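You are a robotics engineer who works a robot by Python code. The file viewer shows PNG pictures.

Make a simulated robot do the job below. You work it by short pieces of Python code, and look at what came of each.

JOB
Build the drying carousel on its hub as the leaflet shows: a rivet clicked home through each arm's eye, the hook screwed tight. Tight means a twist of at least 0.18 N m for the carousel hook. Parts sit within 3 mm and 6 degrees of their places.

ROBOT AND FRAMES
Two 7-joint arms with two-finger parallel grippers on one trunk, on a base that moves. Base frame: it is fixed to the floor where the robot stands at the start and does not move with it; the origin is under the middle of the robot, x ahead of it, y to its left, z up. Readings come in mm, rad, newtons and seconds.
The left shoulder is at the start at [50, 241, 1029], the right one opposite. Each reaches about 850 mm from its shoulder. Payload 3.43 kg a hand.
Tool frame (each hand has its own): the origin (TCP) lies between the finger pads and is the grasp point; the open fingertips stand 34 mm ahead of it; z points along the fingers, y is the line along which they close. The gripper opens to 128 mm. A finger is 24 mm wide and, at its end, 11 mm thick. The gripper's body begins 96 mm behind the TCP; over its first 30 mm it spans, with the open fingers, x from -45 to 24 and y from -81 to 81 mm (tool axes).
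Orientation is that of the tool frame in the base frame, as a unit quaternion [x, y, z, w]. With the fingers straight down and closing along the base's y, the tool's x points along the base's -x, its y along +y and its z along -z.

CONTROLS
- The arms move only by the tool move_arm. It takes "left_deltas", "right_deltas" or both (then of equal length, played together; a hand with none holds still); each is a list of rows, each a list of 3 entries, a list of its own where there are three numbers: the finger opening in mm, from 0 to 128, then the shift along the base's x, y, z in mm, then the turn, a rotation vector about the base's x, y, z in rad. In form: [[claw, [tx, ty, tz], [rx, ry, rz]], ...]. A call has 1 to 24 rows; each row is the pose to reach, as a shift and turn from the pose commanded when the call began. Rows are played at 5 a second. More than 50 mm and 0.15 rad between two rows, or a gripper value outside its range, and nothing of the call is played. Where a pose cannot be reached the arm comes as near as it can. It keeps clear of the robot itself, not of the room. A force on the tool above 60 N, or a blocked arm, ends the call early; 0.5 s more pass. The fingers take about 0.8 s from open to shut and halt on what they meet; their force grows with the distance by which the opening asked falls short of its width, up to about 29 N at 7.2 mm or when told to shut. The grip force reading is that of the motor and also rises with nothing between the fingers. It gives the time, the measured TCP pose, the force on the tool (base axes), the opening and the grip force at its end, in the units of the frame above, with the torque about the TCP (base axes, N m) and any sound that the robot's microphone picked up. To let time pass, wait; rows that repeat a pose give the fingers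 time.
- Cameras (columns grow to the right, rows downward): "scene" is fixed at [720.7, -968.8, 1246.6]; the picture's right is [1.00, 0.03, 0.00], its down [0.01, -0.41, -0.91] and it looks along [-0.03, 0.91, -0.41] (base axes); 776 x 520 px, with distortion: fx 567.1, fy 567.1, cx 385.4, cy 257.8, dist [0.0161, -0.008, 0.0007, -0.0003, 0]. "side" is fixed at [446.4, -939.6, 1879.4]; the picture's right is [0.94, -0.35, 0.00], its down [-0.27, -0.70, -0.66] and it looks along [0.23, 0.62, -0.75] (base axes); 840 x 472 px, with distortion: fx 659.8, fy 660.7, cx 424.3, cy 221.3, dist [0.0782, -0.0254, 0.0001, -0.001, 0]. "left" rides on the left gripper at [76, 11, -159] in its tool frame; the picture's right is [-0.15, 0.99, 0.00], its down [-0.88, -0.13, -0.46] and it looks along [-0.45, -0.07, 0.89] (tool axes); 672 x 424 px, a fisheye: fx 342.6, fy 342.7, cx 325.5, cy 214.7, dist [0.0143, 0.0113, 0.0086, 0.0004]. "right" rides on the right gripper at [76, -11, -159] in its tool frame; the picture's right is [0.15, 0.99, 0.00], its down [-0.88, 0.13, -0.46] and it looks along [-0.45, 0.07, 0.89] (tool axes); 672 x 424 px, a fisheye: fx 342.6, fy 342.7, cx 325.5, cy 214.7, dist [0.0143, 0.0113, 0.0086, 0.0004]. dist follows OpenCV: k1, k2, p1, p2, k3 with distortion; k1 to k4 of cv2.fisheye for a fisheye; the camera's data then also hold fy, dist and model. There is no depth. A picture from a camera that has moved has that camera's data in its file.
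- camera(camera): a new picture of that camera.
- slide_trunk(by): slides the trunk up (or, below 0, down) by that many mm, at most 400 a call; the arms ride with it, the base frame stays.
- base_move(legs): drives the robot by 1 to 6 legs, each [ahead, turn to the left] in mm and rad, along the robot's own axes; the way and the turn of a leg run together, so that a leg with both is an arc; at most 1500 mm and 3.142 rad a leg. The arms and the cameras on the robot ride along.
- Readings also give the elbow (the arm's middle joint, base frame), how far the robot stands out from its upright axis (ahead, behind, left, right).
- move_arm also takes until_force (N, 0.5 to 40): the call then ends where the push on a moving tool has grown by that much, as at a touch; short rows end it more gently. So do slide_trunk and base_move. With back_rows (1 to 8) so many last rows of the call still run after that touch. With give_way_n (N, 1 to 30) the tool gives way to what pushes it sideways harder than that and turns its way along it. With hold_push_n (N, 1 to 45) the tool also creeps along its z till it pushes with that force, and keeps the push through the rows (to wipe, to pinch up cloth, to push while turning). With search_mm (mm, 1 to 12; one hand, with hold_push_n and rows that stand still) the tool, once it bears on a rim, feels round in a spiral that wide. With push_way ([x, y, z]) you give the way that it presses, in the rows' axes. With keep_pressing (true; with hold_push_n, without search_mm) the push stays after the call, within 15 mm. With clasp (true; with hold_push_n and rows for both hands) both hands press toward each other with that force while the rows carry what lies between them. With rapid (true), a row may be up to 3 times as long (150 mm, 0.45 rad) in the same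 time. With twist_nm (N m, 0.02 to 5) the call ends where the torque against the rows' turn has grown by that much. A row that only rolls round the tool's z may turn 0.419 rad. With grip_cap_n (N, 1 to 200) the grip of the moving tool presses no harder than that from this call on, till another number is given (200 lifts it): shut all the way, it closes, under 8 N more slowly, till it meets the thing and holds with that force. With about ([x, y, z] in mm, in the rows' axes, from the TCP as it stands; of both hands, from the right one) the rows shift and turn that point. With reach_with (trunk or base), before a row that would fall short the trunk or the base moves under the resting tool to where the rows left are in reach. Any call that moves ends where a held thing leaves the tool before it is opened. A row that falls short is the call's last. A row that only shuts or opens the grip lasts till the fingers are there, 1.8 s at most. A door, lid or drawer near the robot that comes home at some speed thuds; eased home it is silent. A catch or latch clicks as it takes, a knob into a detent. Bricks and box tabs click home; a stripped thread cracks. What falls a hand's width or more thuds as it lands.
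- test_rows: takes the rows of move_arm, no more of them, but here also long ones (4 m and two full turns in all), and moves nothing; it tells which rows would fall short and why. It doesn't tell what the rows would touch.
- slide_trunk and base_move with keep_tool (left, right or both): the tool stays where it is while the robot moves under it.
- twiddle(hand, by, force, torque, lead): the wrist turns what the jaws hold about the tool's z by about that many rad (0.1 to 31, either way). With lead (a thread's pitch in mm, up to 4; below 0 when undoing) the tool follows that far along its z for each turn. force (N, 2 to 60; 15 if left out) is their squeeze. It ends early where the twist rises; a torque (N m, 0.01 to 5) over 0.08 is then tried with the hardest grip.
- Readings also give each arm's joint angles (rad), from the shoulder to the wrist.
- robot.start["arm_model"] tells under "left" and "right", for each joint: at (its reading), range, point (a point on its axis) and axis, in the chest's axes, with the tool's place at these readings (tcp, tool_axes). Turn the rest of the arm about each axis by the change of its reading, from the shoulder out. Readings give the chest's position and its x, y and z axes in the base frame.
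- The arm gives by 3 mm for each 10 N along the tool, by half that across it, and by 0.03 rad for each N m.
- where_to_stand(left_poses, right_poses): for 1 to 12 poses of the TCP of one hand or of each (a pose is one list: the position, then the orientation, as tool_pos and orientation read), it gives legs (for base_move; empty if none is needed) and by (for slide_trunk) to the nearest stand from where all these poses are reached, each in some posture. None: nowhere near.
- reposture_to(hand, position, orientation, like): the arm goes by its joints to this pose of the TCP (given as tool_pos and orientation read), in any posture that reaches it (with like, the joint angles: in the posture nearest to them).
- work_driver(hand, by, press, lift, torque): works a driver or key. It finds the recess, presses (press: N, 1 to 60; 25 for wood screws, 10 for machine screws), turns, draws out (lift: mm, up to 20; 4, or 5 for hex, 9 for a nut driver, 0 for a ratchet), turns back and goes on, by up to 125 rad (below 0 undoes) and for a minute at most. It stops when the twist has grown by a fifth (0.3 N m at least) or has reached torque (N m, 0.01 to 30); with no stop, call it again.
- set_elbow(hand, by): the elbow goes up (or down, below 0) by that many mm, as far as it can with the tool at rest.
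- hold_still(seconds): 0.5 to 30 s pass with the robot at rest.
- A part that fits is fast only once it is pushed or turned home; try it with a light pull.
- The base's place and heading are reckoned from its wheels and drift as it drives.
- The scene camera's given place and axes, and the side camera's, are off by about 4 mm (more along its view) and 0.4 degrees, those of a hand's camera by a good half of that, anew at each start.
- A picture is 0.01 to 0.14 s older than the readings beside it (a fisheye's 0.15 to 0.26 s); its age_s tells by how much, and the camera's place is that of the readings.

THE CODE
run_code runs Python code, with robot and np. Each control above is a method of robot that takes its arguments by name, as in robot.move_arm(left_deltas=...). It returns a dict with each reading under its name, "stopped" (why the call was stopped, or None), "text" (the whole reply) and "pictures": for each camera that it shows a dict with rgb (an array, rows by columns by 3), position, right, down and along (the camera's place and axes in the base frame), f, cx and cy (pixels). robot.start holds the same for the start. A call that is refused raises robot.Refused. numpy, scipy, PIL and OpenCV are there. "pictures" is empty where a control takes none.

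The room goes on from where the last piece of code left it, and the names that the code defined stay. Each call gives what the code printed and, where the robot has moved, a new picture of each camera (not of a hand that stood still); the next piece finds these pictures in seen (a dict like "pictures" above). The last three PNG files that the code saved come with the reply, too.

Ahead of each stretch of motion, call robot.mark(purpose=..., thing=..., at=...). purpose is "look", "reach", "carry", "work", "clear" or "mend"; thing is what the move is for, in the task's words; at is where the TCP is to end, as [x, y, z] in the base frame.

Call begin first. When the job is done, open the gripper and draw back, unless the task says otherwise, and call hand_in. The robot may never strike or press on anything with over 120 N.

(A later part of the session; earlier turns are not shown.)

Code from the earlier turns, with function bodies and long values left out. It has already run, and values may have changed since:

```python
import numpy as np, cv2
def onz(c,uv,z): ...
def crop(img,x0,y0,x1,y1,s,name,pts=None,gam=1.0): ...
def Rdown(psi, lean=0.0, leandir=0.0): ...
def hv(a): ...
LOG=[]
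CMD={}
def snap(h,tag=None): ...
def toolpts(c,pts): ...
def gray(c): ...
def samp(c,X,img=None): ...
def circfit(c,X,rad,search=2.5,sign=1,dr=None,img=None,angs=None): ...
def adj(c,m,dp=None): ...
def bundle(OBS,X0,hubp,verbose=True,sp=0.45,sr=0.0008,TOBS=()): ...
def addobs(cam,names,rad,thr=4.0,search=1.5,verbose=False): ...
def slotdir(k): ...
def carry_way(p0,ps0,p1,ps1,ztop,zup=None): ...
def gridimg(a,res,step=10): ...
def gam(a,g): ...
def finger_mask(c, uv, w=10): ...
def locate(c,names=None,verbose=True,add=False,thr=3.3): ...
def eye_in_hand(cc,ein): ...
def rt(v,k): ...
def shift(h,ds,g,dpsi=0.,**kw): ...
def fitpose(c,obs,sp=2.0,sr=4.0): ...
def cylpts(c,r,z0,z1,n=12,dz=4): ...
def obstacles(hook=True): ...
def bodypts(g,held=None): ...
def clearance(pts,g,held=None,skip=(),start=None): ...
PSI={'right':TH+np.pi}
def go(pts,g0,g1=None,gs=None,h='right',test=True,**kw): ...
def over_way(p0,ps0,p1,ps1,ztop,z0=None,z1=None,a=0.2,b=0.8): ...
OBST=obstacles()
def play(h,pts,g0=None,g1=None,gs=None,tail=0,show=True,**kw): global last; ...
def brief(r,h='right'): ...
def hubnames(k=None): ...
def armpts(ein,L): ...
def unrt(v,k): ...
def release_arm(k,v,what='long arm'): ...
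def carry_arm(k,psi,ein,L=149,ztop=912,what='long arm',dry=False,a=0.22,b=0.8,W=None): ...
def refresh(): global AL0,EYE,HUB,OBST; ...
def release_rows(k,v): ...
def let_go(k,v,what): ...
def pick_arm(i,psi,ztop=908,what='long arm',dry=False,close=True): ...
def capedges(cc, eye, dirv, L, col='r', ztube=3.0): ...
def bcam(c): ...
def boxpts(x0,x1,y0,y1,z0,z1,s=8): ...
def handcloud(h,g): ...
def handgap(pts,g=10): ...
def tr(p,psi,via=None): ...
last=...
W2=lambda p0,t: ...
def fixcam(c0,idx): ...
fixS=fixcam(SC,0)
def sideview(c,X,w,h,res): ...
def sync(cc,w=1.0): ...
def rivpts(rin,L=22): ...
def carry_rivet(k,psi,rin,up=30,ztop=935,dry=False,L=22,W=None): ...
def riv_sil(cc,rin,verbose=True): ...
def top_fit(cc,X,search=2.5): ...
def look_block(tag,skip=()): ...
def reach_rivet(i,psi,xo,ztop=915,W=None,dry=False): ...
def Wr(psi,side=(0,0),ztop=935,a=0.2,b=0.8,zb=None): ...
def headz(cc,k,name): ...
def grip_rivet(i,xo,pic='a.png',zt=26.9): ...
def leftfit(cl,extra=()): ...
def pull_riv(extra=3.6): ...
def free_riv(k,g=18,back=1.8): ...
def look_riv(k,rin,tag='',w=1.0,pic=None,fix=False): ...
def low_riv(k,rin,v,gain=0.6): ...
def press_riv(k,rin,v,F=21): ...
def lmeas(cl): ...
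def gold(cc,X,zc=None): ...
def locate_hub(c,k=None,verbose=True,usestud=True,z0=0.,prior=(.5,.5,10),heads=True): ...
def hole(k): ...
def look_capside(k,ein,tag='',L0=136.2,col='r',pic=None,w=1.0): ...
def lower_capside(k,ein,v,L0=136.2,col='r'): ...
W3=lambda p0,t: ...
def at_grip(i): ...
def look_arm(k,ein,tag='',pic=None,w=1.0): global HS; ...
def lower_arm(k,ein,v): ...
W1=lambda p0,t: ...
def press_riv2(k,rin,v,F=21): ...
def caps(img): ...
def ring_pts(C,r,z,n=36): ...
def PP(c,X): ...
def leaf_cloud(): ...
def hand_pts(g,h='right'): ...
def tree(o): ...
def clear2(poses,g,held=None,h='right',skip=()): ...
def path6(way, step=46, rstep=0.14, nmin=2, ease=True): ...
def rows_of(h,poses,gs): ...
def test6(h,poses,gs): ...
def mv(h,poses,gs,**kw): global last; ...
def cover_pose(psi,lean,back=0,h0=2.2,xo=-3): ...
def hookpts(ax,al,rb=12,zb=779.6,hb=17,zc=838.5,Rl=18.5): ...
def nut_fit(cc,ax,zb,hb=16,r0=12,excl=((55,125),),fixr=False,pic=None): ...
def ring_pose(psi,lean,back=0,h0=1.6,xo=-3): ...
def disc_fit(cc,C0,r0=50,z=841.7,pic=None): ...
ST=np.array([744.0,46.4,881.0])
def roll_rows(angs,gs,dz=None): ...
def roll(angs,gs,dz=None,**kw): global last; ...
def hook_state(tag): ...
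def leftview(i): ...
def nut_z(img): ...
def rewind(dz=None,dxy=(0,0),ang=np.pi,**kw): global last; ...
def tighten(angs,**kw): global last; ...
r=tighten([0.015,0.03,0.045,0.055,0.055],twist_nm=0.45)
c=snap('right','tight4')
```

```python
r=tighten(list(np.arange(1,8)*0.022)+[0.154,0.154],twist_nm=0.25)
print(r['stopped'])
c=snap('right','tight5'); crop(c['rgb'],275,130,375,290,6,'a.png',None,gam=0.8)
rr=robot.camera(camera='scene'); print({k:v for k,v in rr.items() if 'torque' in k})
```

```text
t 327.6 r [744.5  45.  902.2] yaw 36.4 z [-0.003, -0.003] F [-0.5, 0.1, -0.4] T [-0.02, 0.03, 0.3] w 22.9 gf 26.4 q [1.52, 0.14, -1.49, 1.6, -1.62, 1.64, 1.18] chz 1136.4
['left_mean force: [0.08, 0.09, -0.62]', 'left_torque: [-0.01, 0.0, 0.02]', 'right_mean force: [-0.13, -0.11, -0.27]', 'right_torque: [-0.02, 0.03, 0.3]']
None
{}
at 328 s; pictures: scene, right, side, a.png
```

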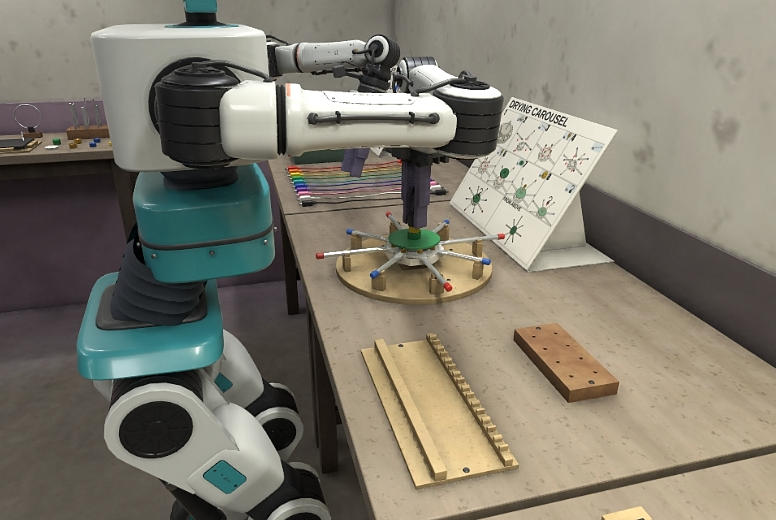

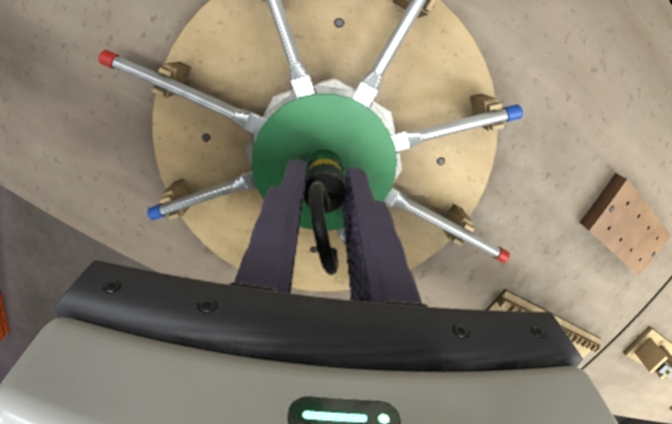

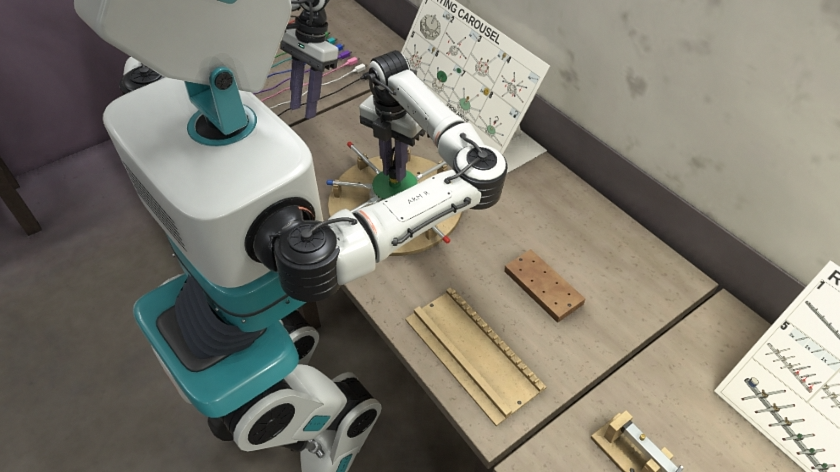

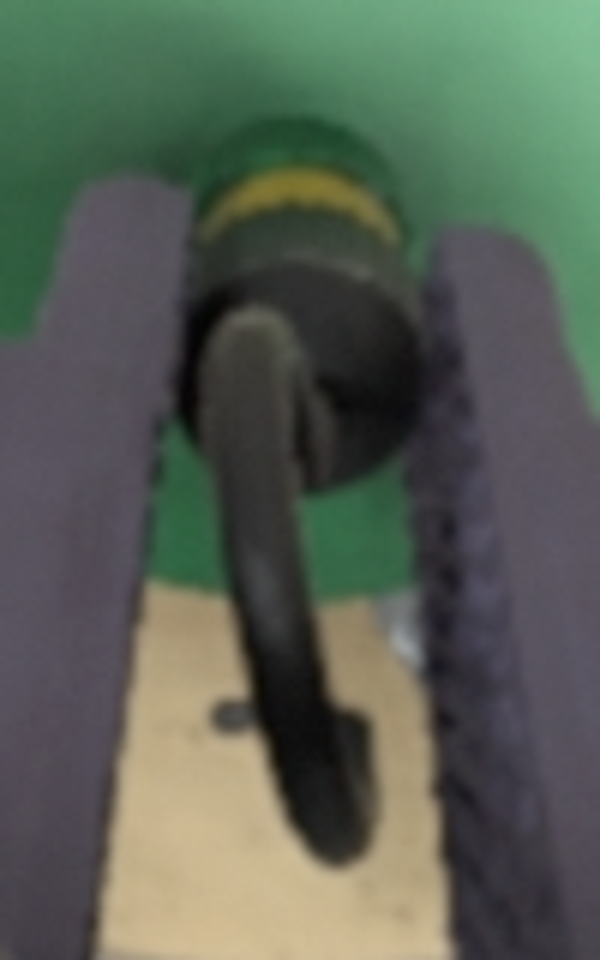

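```python
a0=PSI['right']; p0=np.array([744.2,46.7,904.2]); CMD['right']=(p0.copy(),Rdown(a0))
al=a0+np.radians(22)
OBST['hook']=np.vstack([hookpts(ST,al,zb=867.6,zc=867.6+55.4,Rl=21.3),hookpts(ST,al,zb=867.6,zc=867.6+55.4,Rl=16)])
R_=Rdown(a0); bx=-hv(a0)
rel=[(p0,R_),(p0+[0,0,10],R_)]
way=[[*(p0+[0,0,10]),a0,0],[*(p0+bx*10+[0,0,48]),a0,0],[*(p0+bx*50+[0,0,84]),a0,0],[680,-45,995,a0+0.05,0],[670,-130,995,a0+0.1,0]]
poses=rel+path6(way,step=42)
for p,R in poses: print(p.round(0))
t=test6('right',poses,56); print(clear2(poses,56),t)
if 'every row' in t:
    robot.mark(purpose="clear",thing="hook",at=poses[-1][0].tolist())
    r=mv('right',poses,56)
    c=snap('right','final'); cl=snap('left','final')
    sc=robot.camera(camera='scene')['pictures']['scene']; sd=robot.camera(camera='side')['pictures']['side']
    crop(sc['rgb'],305,175,515,305,6,'a.png',None)
    crop(cl['rgb'],0,120,180,340,5,'b.png',None)
    crop(sd['rgb'],315,125,475,260,7,'c.png',None)
```

```text
[744.  47. 904.]
[744.  47. 914.]
[741.  44. 936.]
[724.  33. 971.]
[699.   9. 990.]
[684. -29. 995.]
[676. -69. 995.]
[ 671. -110.  995.]
[ 670. -130.  995.]
{'stud': (23, 1), 'boss': (31, 0), 'hubrim': (43, 0), 'hook': (16, 0), 'cover': (17, 0)} every row is in reach
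t 330.3 r [ 672.8 -130.3  993.2] yaw 41.7 z [-0.002, -0.001] F [-0.6, 0.3, 0.1] T [0.02, -0.02, 0.0] w 56.0 gf 0.0 q [1.69, 0.61, -1.3, 2.3, -1.26, 1.76, 1.37] chz 1133.9
at 330 s; pictures: scene, right, side, a.png, b.png, c.png
```

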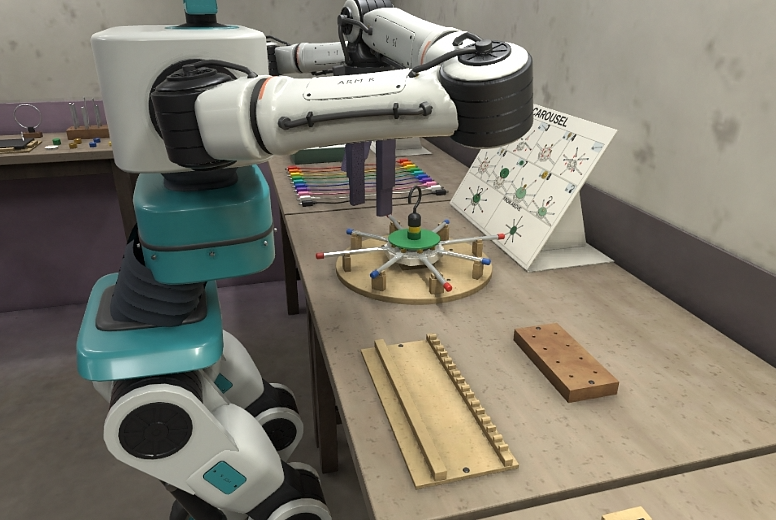

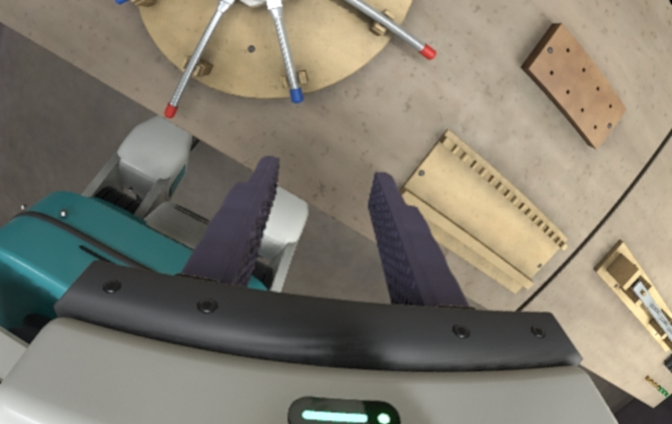

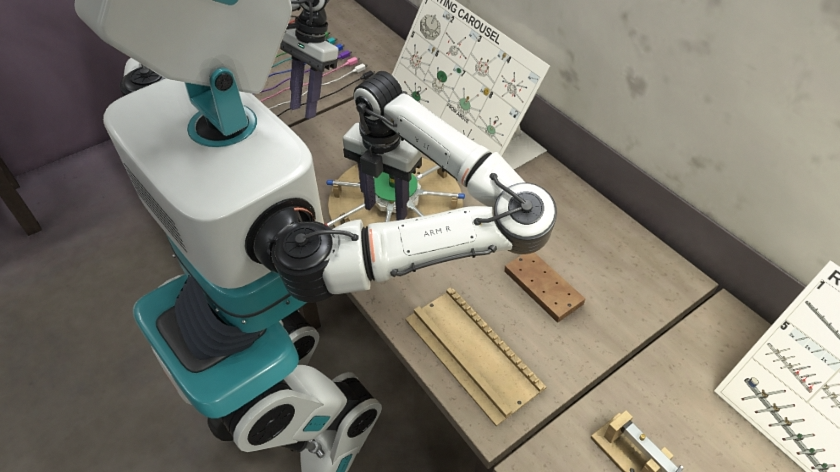

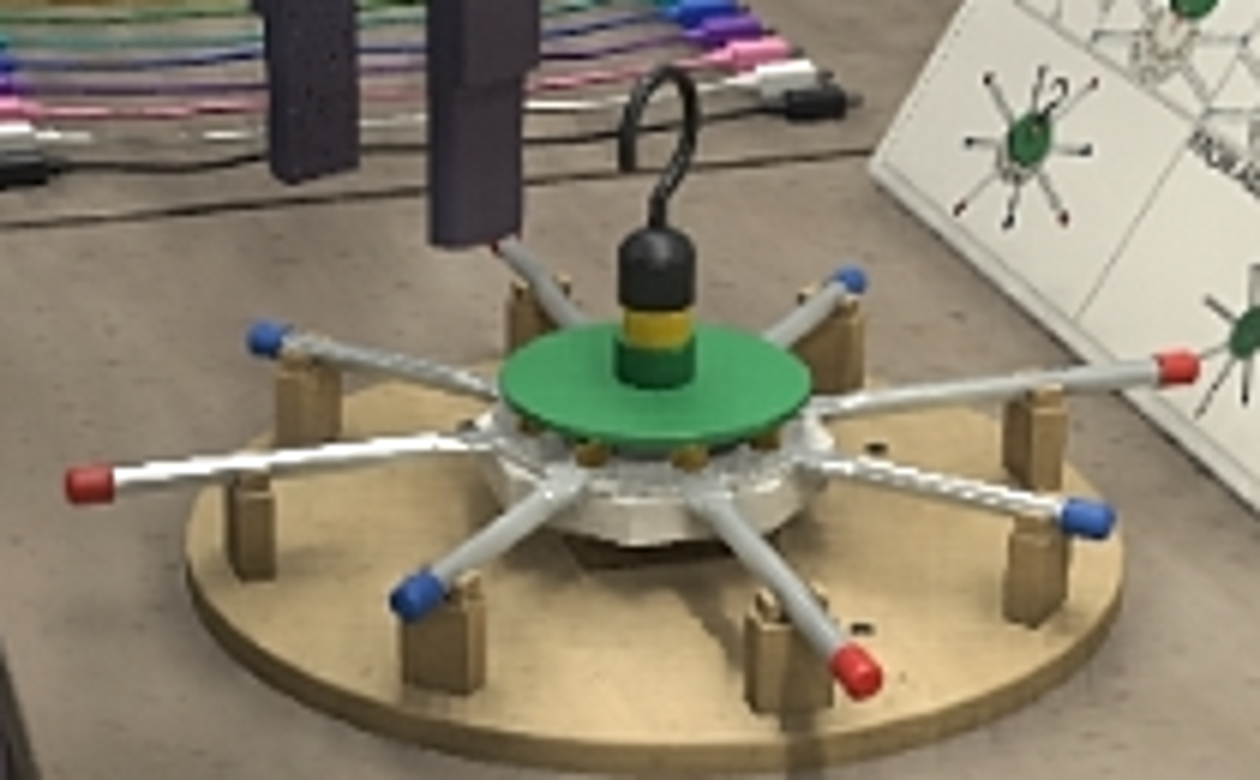

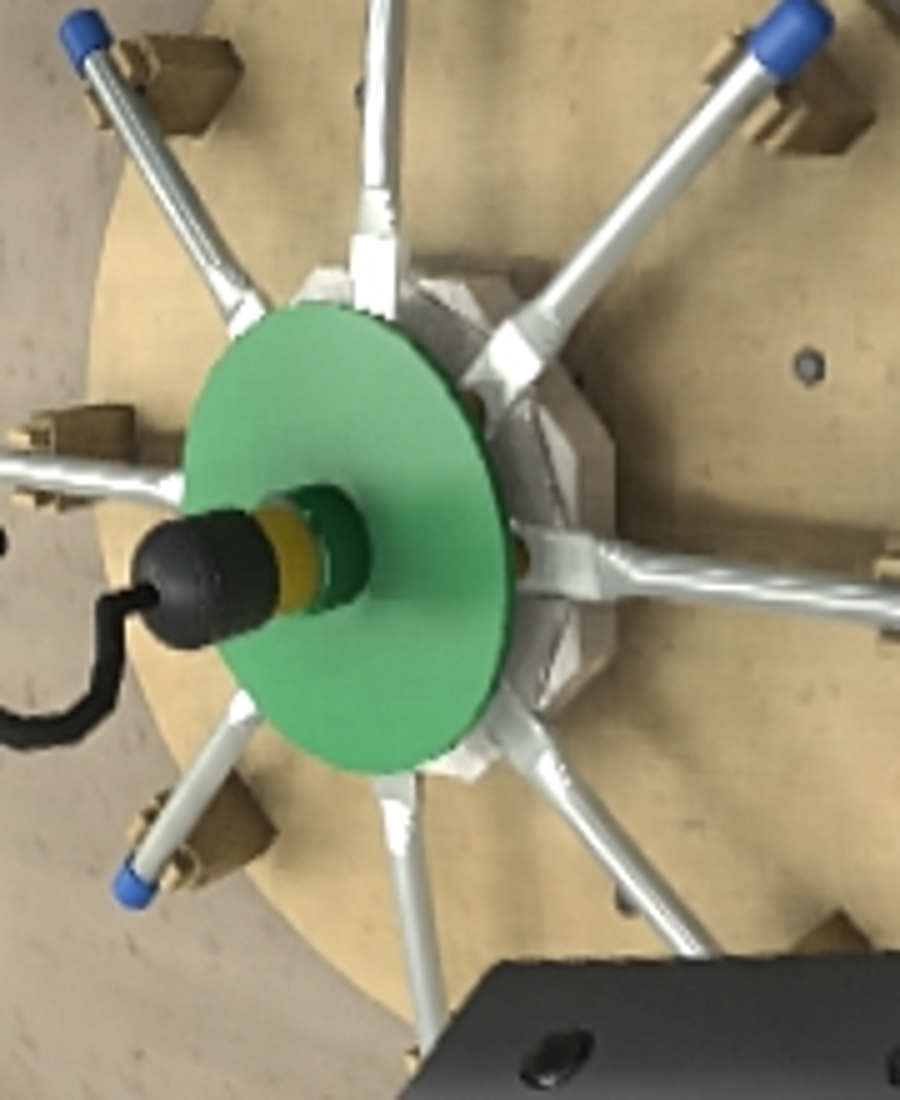

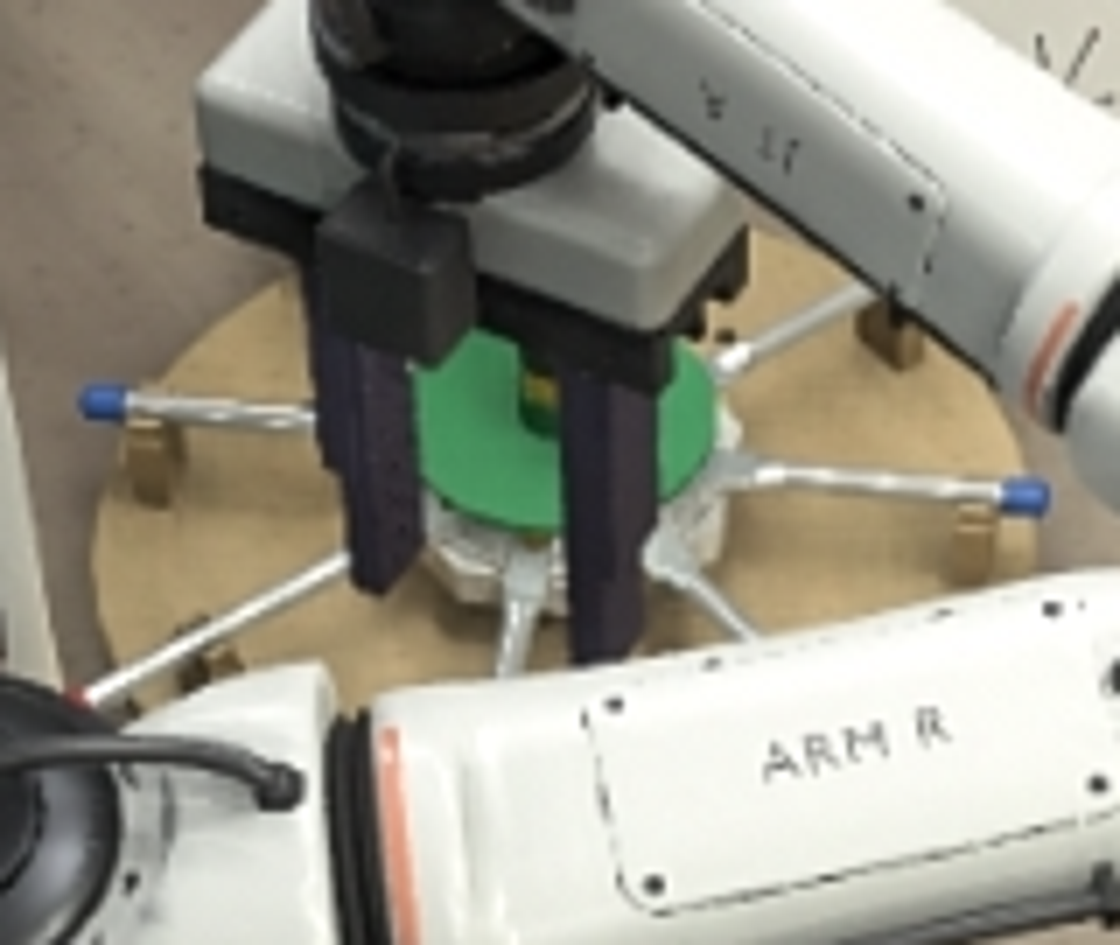

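```python
print(caps(sc['rgb']))
ccl=locate(cl,['j0','j1','j2','j3']); print(disc_fit(ccl,ST,r0=49.5))
cS=fixS(sc)
for k,u in caps(sc['rgb']).items():
    kk=int(k[1]); X=onz(cS,u,826.5); d=np.ravel(X)[:2]-ST[:2]
    print(k,'r %.1f'%np.hypot(*d),'angle err %.1f deg'%np.degrees((np.arctan2(d[1],d[0])-slotdir(kk)+np.pi)%(2*np.pi)-np.pi))
print(last['left_grip_width'],last['right_grip_width'])
```

```text
{'k4': (np.float64(319.3), np.float64(254.9)), 'k6': (np.float64(447.6), np.float64(286.2)), 'k0': (np.float64(501.1), np.float64(235.6)), 'k2': (np.float64(0.0), np.float64(0.0)), 'k5': (np.float64(374.3), np.float64(273.3)), 'k3': (np.float64(348.9), np.float64(230.5)), 'k7': (np.float64(485.7), np.float64(260.7))}
locate dp [ 0.31 -0.45  0.15 -0.02 -0.06 -0.04] tp [611.21 283.47 934.09] yaw -150.02 j2:0.3 j3:0.3
(array([743.18,  47.72,  49.55]), 59, np.float64(0.22271692078027244))
k4 r 183.1 angle err 0.9 deg
k6 r 185.5 angle err 0.3 deg
k0 r 183.9 angle err -0.3 deg
k2 r 54415.6 angle err -163.8 deg
k5 r 148.5 angle err 0.8 deg
k3 r 149.4 angle err -0.2 deg
k7 r 148.8 angle err -0.9 deg
38.4 56.0
at 330 s; pictures: none, as the robot has not moved
```

Request:
hand_in()

```text
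Handed in.
```

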